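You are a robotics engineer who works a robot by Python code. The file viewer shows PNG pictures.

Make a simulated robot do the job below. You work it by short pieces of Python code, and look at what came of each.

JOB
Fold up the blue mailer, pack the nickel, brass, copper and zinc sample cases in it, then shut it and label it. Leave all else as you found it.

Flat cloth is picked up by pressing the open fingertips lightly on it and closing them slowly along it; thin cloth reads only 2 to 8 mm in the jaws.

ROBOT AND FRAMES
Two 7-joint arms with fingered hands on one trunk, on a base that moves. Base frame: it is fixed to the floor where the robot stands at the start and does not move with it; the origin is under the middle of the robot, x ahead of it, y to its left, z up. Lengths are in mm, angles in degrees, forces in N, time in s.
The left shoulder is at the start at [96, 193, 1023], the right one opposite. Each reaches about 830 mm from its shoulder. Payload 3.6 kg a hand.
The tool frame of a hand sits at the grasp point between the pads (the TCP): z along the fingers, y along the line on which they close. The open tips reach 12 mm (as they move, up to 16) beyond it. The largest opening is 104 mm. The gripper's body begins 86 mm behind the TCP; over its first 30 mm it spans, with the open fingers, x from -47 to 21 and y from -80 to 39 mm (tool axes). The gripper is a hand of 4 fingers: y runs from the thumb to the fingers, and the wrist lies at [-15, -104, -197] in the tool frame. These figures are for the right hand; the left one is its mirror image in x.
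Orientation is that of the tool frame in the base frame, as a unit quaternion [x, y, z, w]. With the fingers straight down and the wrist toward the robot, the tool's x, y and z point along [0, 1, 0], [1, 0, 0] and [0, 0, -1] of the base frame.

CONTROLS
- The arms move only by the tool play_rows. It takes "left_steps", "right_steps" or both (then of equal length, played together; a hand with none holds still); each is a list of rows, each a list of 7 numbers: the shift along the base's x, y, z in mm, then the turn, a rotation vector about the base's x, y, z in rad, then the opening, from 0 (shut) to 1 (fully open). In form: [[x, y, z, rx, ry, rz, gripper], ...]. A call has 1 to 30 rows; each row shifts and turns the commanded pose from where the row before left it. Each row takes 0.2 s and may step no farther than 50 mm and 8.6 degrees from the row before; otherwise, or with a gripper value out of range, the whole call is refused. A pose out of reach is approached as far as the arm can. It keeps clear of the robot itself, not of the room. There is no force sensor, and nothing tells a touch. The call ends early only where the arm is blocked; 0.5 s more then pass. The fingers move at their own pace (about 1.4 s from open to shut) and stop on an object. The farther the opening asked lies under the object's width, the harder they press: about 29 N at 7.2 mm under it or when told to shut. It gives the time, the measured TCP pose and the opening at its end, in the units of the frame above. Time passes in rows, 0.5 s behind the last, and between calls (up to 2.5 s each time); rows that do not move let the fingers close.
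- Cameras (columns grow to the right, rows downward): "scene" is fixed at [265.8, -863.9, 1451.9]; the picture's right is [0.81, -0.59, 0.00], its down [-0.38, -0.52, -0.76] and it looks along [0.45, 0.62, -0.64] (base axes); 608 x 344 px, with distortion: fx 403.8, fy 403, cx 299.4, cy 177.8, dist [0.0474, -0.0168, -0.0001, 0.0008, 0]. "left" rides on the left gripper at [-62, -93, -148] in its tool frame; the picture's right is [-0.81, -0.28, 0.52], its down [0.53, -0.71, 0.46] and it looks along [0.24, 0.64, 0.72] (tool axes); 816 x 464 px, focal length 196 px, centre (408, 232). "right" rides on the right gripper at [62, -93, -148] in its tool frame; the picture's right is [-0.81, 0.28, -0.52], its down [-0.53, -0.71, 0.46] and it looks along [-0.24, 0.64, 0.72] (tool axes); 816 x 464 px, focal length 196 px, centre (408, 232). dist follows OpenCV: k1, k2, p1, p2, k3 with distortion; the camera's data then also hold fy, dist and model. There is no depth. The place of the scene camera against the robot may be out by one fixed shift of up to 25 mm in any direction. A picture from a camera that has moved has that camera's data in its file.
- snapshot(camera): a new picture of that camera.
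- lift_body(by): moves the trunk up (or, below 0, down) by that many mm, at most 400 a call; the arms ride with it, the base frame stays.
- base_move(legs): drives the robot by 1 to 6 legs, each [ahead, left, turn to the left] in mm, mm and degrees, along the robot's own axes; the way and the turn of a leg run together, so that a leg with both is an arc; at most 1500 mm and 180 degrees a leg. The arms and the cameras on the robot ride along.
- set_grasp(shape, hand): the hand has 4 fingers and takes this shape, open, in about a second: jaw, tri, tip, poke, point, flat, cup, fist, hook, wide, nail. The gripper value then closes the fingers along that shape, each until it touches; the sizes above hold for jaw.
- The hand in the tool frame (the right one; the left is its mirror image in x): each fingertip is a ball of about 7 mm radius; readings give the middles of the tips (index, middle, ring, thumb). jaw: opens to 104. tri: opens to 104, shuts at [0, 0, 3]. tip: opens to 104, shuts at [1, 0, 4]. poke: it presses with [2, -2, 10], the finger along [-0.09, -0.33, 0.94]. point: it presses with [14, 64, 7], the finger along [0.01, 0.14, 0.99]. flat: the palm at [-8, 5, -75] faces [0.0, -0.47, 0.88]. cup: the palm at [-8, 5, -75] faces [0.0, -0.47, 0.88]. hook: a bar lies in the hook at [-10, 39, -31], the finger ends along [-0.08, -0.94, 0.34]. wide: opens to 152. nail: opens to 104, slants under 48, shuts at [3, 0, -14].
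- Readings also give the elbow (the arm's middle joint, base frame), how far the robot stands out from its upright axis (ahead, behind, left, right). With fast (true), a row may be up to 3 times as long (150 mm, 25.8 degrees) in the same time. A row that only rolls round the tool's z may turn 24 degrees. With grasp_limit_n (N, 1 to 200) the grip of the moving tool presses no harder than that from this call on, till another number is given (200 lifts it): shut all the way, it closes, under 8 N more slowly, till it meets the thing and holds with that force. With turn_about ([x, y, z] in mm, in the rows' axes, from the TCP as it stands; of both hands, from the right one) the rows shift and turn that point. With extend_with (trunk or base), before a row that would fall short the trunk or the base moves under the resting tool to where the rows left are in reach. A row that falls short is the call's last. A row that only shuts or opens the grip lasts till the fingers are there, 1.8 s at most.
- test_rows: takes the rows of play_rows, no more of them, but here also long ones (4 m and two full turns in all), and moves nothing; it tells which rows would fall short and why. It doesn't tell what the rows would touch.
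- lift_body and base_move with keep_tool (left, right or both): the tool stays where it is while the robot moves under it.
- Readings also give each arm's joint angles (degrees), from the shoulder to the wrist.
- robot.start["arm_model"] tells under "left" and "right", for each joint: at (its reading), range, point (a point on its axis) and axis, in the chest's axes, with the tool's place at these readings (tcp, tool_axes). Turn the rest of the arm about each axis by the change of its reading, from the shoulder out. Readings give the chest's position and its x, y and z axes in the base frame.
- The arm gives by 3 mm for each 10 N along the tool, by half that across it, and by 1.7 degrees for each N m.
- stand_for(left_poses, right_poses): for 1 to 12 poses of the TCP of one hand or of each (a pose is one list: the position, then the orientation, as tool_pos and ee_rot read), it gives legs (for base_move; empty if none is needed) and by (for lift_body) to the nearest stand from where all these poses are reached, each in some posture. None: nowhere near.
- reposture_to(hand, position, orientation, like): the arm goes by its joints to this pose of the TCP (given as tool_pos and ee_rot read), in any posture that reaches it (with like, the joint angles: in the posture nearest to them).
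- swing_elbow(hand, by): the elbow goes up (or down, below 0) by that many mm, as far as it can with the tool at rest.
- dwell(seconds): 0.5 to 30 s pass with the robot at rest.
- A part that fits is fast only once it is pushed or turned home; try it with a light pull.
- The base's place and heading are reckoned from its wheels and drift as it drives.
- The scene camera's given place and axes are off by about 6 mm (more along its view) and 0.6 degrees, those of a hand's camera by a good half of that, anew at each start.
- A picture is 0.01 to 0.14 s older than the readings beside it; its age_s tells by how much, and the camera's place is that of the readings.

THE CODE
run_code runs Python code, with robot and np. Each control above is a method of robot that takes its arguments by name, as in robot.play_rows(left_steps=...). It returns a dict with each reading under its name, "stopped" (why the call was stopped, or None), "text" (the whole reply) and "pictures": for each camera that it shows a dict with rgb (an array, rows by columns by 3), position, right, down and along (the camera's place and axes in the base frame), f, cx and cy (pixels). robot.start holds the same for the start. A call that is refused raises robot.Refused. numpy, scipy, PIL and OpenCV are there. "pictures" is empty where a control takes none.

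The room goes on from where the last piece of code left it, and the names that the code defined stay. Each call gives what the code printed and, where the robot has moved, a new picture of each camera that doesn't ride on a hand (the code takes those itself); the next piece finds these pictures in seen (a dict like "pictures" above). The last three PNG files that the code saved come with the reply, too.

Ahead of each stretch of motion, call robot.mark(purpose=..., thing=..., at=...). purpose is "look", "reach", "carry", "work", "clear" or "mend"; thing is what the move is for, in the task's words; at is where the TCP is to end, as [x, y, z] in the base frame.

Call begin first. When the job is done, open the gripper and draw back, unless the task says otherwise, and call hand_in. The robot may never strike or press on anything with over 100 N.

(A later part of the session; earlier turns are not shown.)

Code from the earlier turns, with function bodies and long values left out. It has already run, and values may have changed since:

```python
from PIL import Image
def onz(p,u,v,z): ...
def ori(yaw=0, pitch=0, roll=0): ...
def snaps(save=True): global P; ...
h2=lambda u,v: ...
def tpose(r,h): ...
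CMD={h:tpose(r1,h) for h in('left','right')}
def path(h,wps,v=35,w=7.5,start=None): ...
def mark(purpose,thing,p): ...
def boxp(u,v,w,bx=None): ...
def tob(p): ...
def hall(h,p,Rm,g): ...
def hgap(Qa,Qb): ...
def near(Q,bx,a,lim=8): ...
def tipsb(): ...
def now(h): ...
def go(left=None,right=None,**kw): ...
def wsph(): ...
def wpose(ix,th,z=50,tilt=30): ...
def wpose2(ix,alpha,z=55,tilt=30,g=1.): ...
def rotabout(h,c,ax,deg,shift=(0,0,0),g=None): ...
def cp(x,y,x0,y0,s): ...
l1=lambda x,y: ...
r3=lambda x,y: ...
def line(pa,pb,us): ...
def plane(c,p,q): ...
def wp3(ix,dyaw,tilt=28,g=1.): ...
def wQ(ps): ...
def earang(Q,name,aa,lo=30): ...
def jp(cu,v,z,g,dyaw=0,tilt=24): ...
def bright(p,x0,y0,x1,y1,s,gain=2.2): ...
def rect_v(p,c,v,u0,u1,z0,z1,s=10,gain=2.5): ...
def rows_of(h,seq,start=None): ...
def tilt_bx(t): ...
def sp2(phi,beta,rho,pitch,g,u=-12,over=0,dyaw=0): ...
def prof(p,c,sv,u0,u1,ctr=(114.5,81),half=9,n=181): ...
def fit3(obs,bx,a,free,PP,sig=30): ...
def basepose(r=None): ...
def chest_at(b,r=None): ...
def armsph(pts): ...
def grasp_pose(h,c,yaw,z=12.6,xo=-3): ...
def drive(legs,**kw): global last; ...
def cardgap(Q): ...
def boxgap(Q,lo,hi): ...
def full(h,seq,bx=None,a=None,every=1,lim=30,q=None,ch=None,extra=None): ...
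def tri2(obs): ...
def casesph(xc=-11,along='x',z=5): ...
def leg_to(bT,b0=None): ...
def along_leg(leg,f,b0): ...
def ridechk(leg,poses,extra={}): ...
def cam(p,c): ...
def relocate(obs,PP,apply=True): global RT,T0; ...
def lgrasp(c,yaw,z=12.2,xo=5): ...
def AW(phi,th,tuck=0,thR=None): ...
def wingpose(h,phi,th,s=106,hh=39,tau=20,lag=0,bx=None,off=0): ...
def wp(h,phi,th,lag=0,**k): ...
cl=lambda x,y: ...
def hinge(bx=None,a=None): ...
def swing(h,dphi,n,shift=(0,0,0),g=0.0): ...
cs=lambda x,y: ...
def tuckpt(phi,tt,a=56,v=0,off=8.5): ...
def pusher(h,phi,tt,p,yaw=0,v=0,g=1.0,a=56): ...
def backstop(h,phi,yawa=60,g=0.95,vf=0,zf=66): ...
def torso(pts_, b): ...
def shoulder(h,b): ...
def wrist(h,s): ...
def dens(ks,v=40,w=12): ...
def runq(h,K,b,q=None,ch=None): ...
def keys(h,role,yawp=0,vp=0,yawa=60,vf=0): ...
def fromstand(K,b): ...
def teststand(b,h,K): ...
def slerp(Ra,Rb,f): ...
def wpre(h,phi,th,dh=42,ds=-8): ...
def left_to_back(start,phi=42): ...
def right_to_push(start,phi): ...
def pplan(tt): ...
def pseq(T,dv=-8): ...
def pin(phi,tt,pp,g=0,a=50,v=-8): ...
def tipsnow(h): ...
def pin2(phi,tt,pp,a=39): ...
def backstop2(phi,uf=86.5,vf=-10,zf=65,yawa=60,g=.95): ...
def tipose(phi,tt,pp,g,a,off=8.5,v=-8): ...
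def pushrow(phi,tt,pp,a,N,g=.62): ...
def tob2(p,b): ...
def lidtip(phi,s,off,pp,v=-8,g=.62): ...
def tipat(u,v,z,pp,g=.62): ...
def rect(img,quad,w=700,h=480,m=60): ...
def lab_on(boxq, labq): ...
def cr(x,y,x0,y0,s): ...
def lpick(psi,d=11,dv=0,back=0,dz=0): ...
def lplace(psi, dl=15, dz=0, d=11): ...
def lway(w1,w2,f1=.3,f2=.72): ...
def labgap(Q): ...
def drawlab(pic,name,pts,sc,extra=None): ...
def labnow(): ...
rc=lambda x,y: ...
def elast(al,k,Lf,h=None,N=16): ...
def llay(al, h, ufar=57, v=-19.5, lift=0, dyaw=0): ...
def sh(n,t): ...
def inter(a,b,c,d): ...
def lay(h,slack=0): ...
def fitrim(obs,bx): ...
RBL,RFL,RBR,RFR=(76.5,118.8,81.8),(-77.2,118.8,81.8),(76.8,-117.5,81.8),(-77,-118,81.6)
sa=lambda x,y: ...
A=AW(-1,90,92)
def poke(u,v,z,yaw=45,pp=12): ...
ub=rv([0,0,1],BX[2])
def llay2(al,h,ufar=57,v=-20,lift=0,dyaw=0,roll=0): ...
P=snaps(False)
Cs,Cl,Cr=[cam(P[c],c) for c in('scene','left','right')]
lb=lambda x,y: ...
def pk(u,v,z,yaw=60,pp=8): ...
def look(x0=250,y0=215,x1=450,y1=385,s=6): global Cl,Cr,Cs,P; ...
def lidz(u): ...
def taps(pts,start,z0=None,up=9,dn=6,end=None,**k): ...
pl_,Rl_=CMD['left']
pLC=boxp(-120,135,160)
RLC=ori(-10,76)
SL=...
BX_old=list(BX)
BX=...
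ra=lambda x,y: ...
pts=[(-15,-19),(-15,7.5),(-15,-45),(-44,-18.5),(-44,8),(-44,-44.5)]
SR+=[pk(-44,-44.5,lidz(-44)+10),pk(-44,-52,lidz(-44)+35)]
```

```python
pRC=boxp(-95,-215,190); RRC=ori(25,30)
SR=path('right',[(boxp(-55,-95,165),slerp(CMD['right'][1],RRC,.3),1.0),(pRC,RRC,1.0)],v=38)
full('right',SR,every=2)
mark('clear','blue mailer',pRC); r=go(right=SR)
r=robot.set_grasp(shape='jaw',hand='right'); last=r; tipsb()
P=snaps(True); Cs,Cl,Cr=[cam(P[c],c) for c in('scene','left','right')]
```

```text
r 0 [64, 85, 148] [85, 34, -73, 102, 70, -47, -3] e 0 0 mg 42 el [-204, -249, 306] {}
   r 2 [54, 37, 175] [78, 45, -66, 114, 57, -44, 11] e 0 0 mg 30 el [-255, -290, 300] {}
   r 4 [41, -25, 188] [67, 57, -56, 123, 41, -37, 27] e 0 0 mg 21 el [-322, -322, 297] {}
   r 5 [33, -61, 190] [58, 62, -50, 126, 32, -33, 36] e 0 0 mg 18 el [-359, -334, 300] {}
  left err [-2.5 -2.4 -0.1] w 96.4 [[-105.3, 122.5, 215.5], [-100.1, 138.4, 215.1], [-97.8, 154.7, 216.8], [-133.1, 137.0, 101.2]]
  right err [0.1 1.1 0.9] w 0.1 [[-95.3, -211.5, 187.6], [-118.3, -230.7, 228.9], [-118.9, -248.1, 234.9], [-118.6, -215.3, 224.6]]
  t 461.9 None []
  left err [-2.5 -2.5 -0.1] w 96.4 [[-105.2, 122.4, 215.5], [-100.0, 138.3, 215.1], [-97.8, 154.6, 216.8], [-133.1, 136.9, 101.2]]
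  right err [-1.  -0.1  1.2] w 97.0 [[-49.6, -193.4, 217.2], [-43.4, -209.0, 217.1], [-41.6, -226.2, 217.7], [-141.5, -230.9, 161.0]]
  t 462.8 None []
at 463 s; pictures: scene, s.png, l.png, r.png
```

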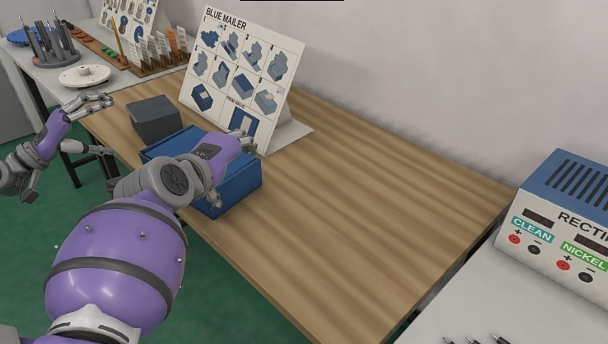

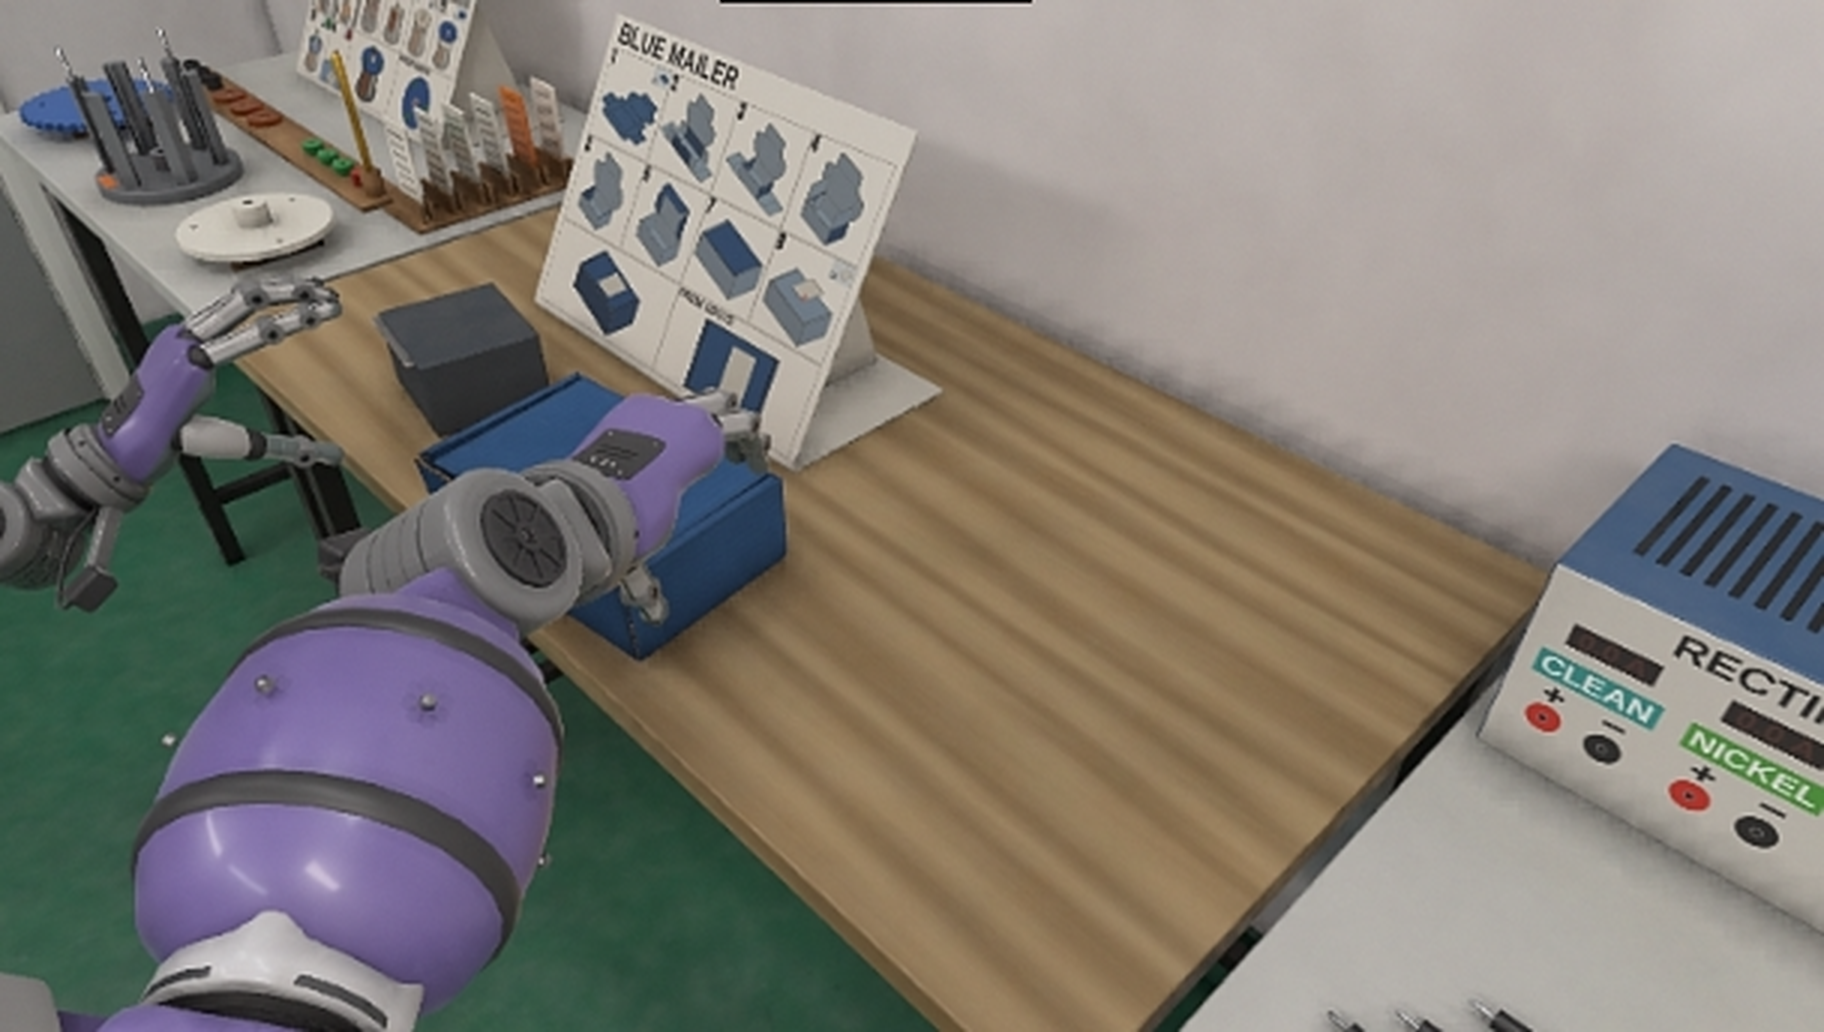

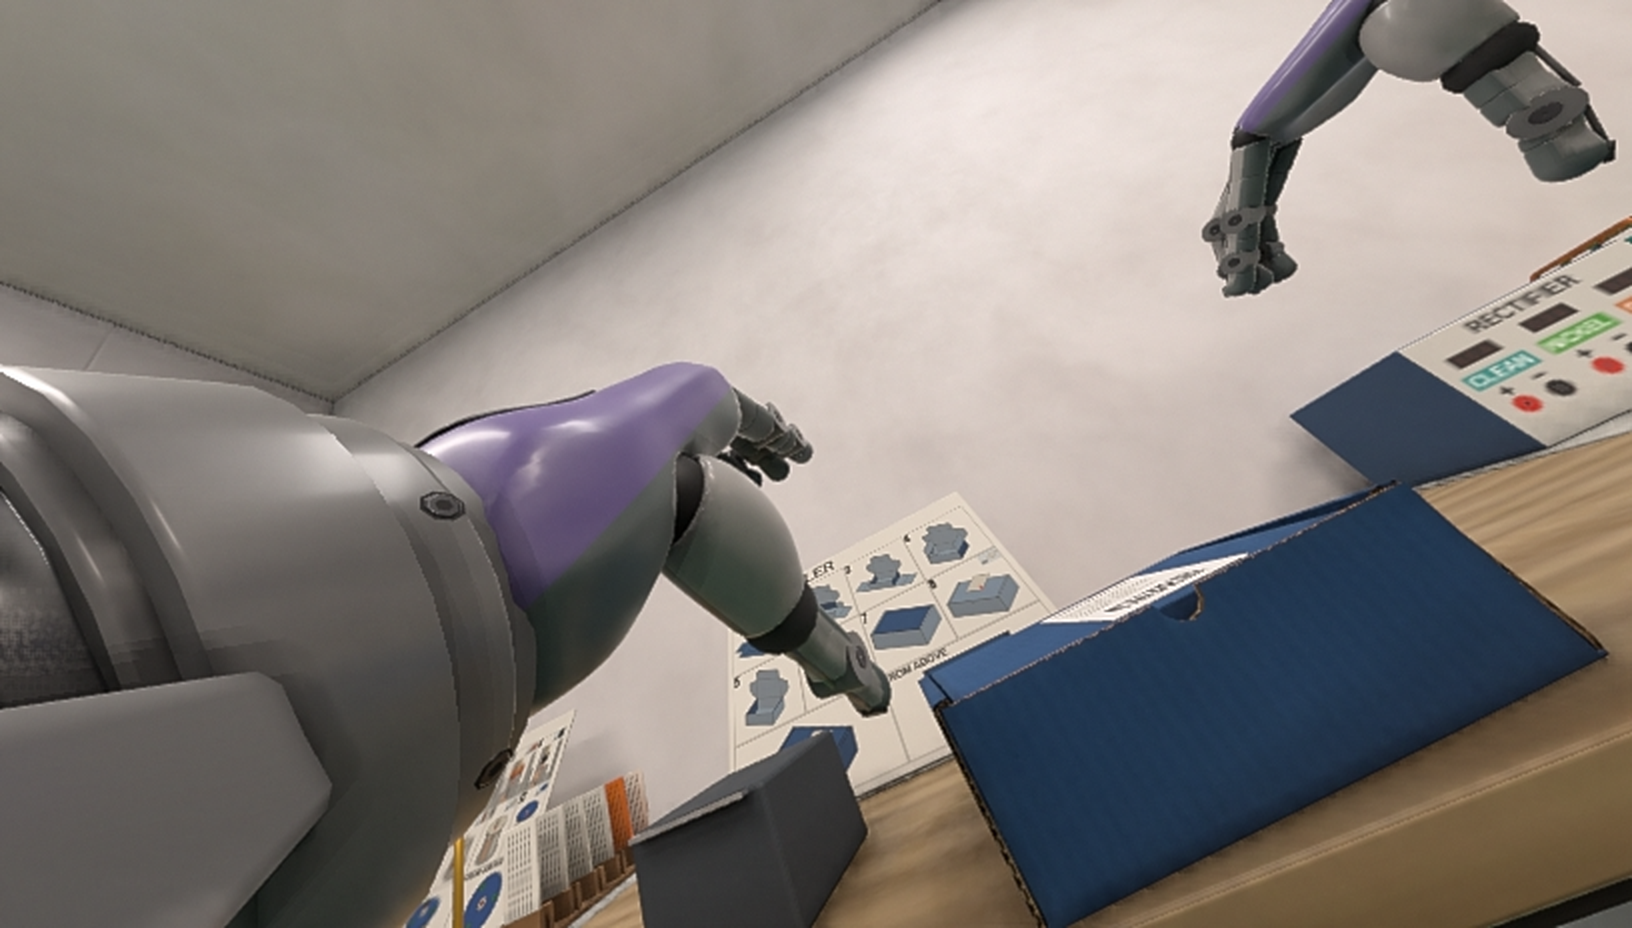

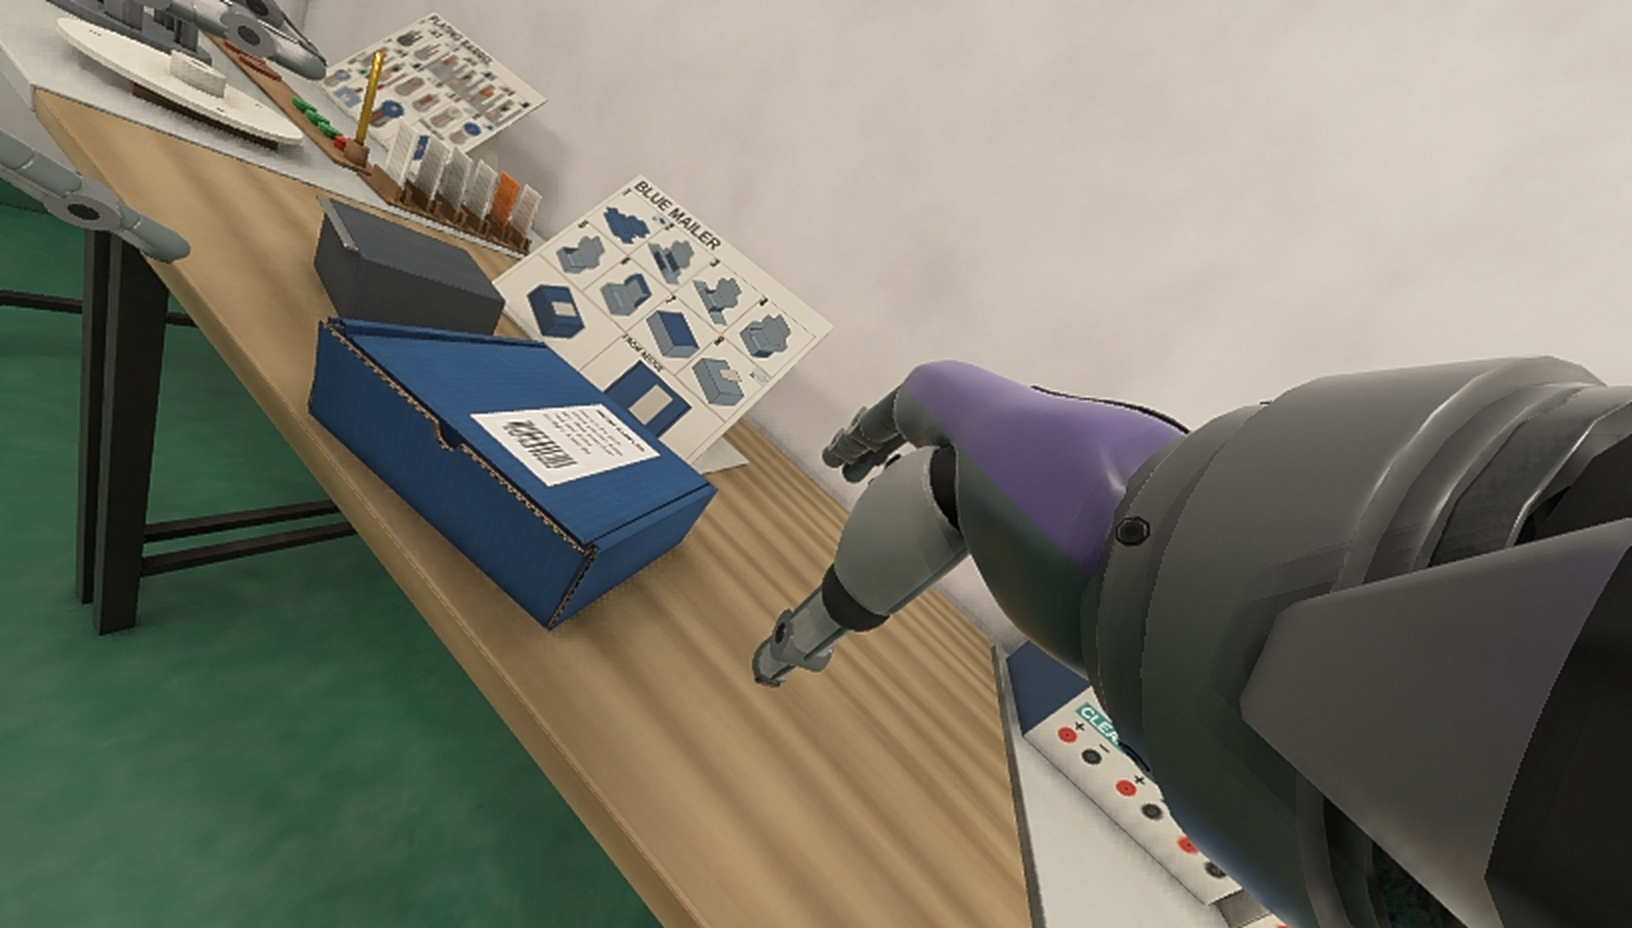

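```python
Image.fromarray(bright(P['right'],145,145,375,325,7,1.35)).save('a.png')
for h in('left','right'):
    p_,R_=tpose(last,h); print(h,min(near(hall(h,p_,R_,1.0),BX,A,400).values()))
```

```text
left 47.1
right 144.8
at 463 s; pictures: a.png
```

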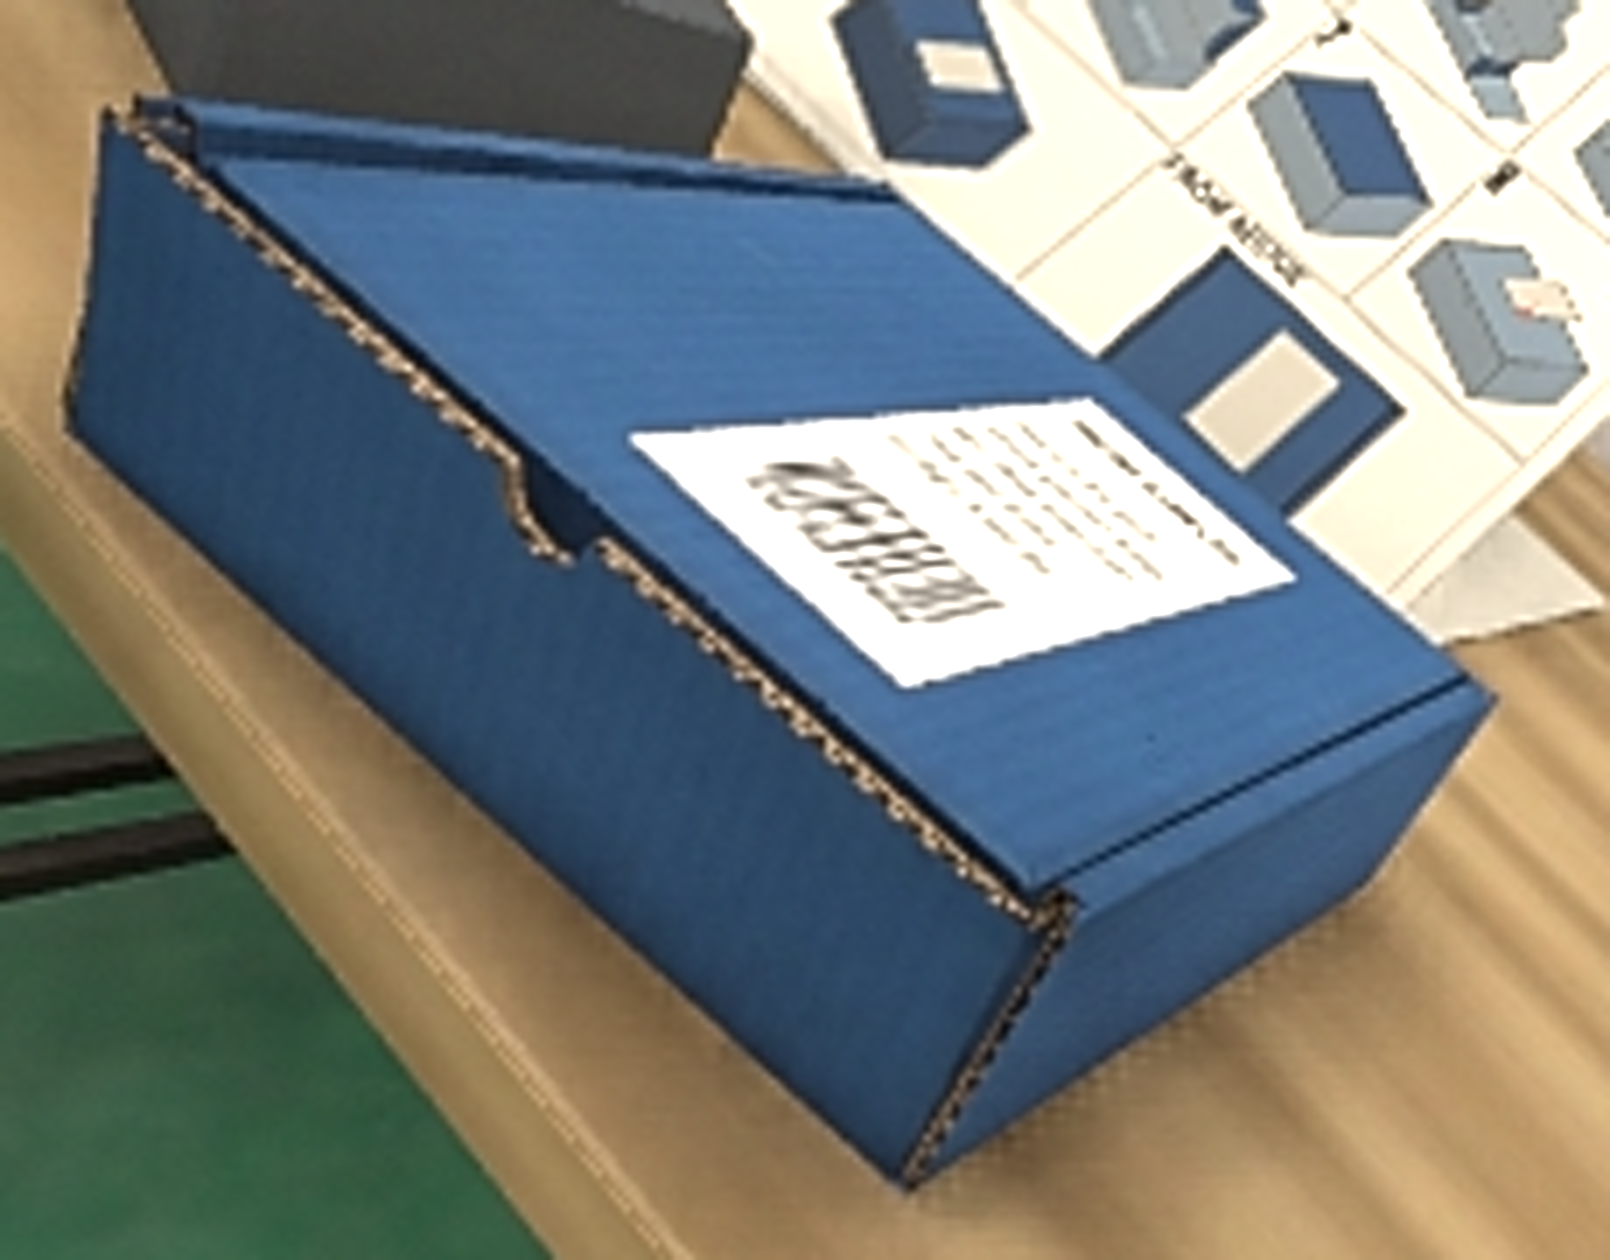

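```python
ra=lambda x,y:cr(x,y,145,145,7)
BX=fitrim([(Cr,RBL,ra(888,184)),(Cr,RFL,ra(135,98)),(Cr,RBR,ra(1499,697)),(Cr,(-77,-118.5,1),ra(905,1193)),(Cr,(-78,117,1),ra(65,425))],BX)
LC=np.array([tob(onz(Cr,*ra(*uv),z)) for uv,z in(((629,436),78.6),((906,689),78.6),((1298,578),80.7),((1092,398),80.7))]); print(LC.round(1),LC.mean(0).round(1),np.degrees(np.arctan2(*((LC[2]+LC[3]-LC[0]-LC[1])[[1,0]]))).round(1))
pE=boxp(-128,205,232); RE=ori(-8,80)
SL=path('left',[(pE,RE,1.0,4)]); full('left',SL,every=3); print(min(near(hall('left',pE,RE,1.0),BX,A,400).values()))
mark('clear','blue mailer',pE); r=go(left=SL)
P=snaps(True)
```

```text
[106.  164.4   6.4] [0.9 1.7 1.  0.7 2.1]
[[-59.1  18.2  78.6]
 [-60.9 -58.7  78.6]
 [ 56.7 -60.1  80.7]
 [ 58.7  18.   80.7]] [ -1.2 -20.7  79.6] -0.4
   l 0 [-32, 302, 178] [-7, 54, -32, 127, 72, 67, -55] e 0 0 mg 17 el [-373, 580, 242] {}
   l 3 [-44, 354, 232] [-25, 64, -15, 135, 74, 74, -51] e 0 0 mg 9 el [-378, 615, 308] {}
132.2
  left err [-1.2 -1.8  2.7] w 96.4 [[-117.4, 193.7, 292.0], [-113.3, 209.9, 291.3], [-112.0, 226.4, 292.2], [-138.6, 206.0, 175.2]]
  right err [-1.  -0.2  0.9] w 96.2 [[-51.3, -193.4, 218.2], [-44.7, -209.8, 216.7], [-41.2, -225.4, 220.9], [-147.3, -232.3, 160.0]]
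  t 464.1 None []
at 464 s; pictures: scene, s.png, l.png, r.png
```

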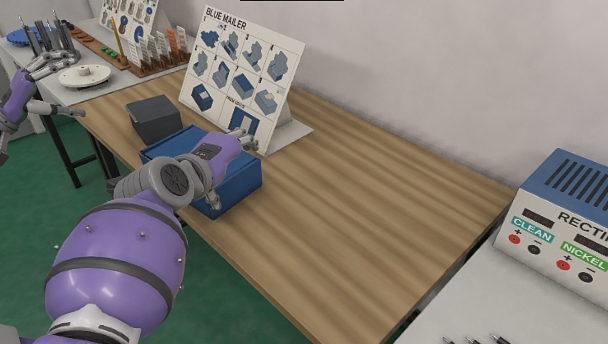

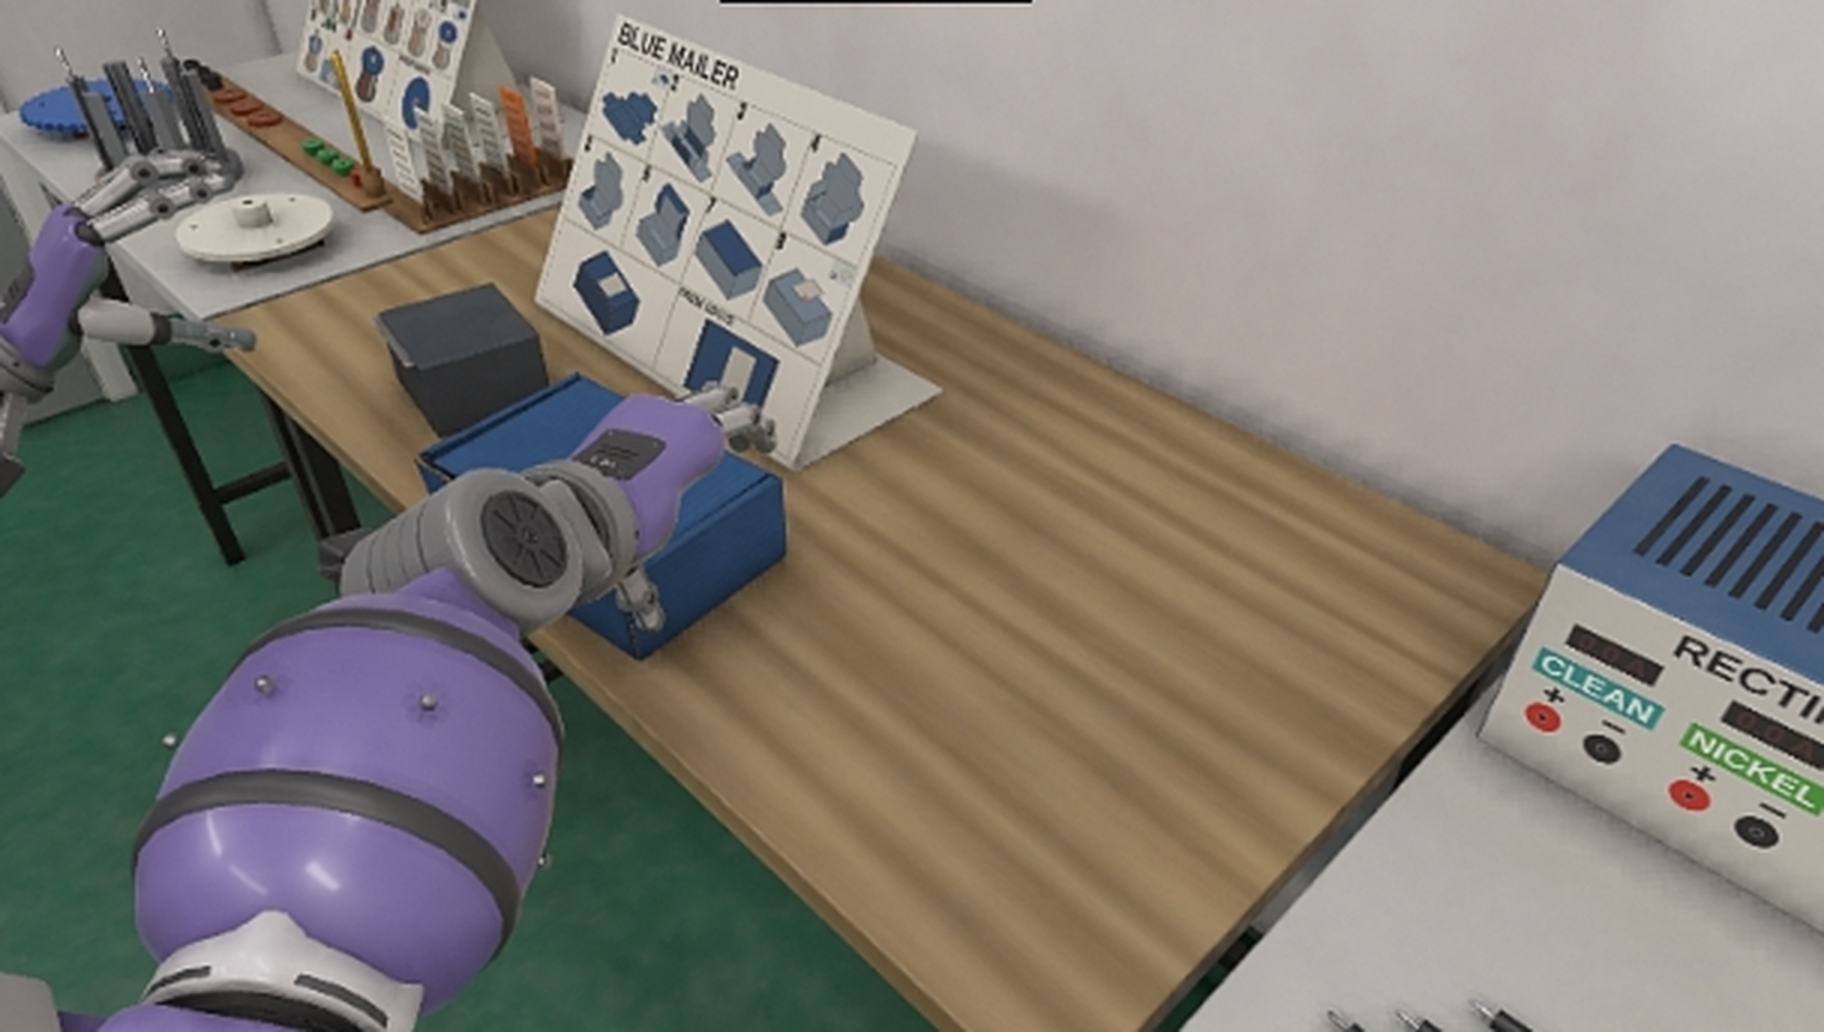

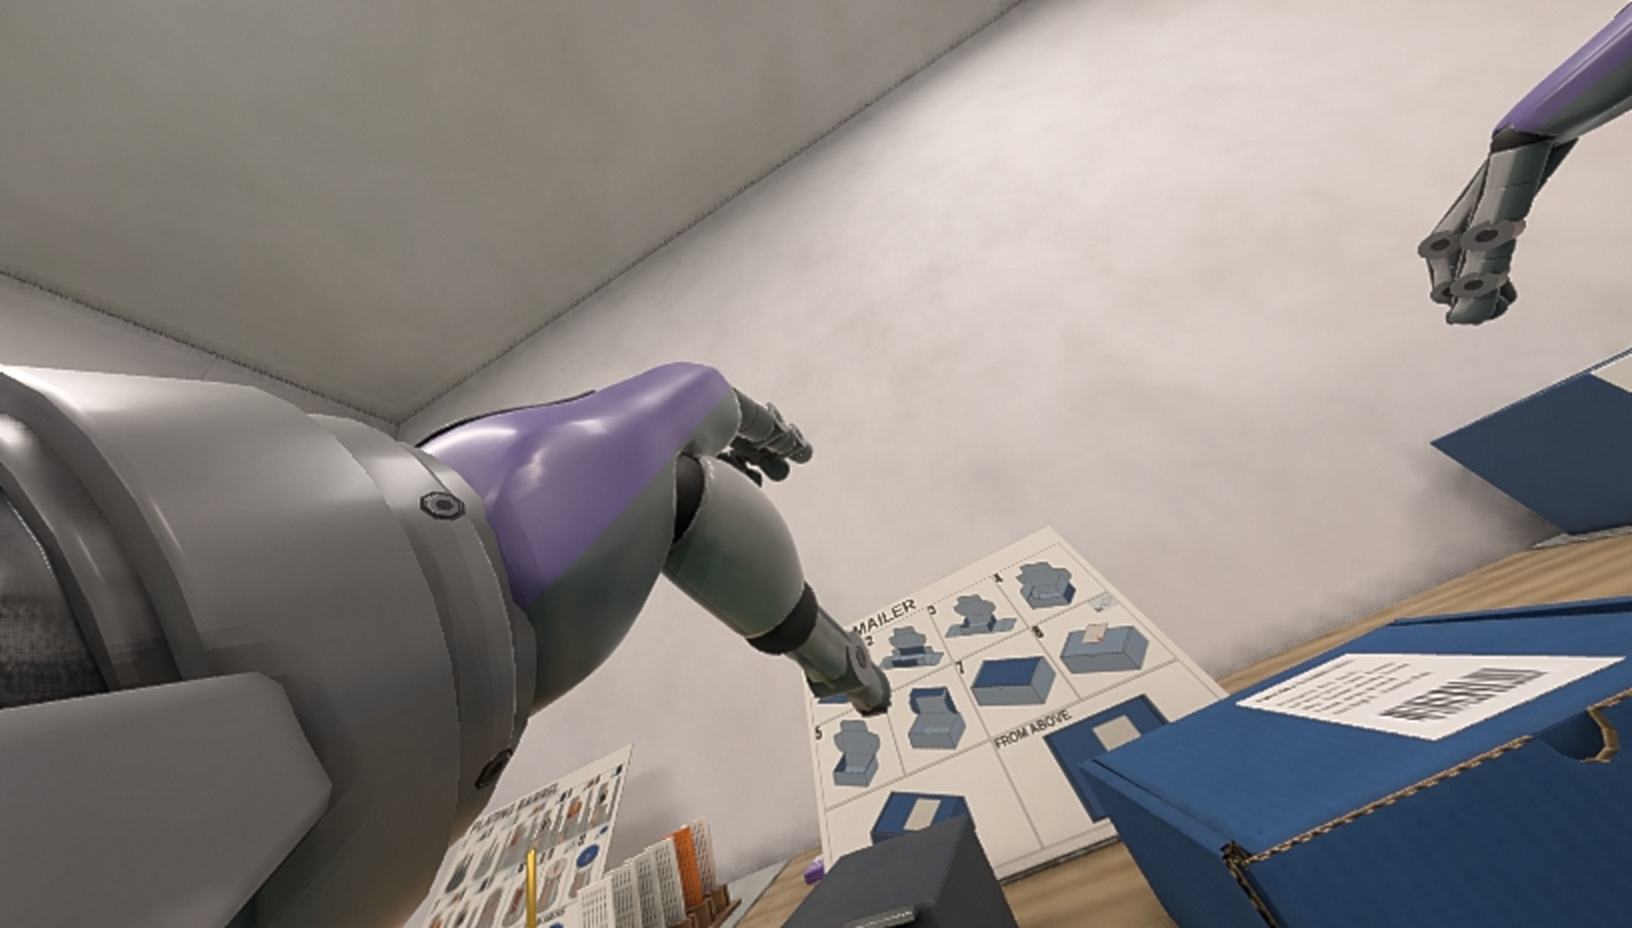

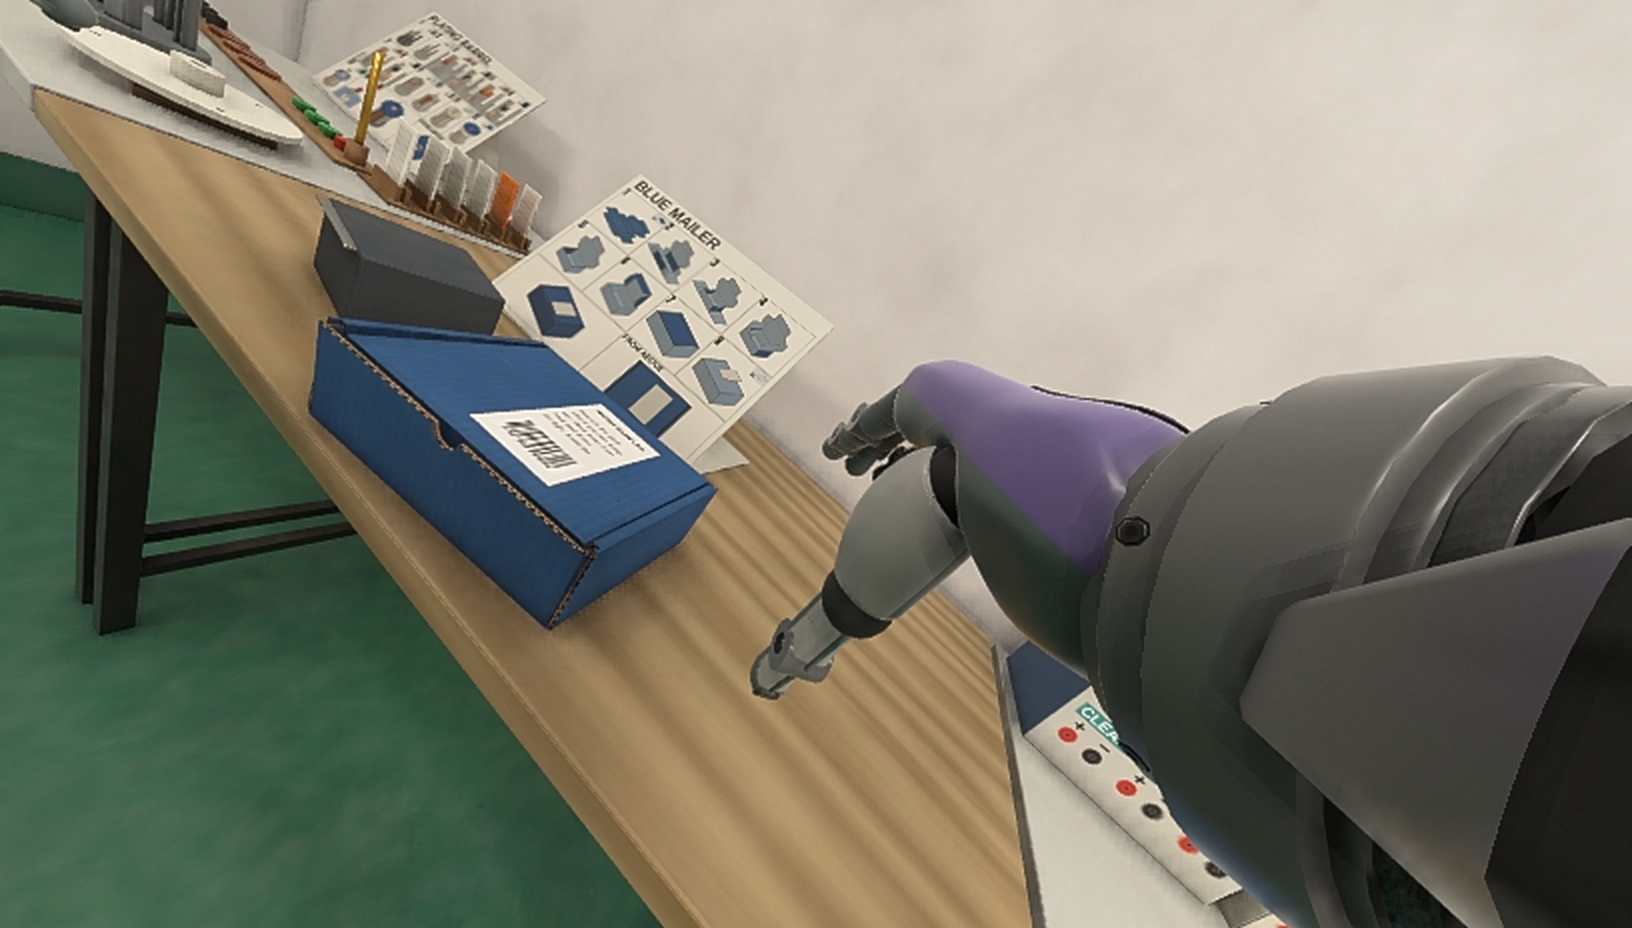

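Request:
hand_in()

```text
Handed in.
```

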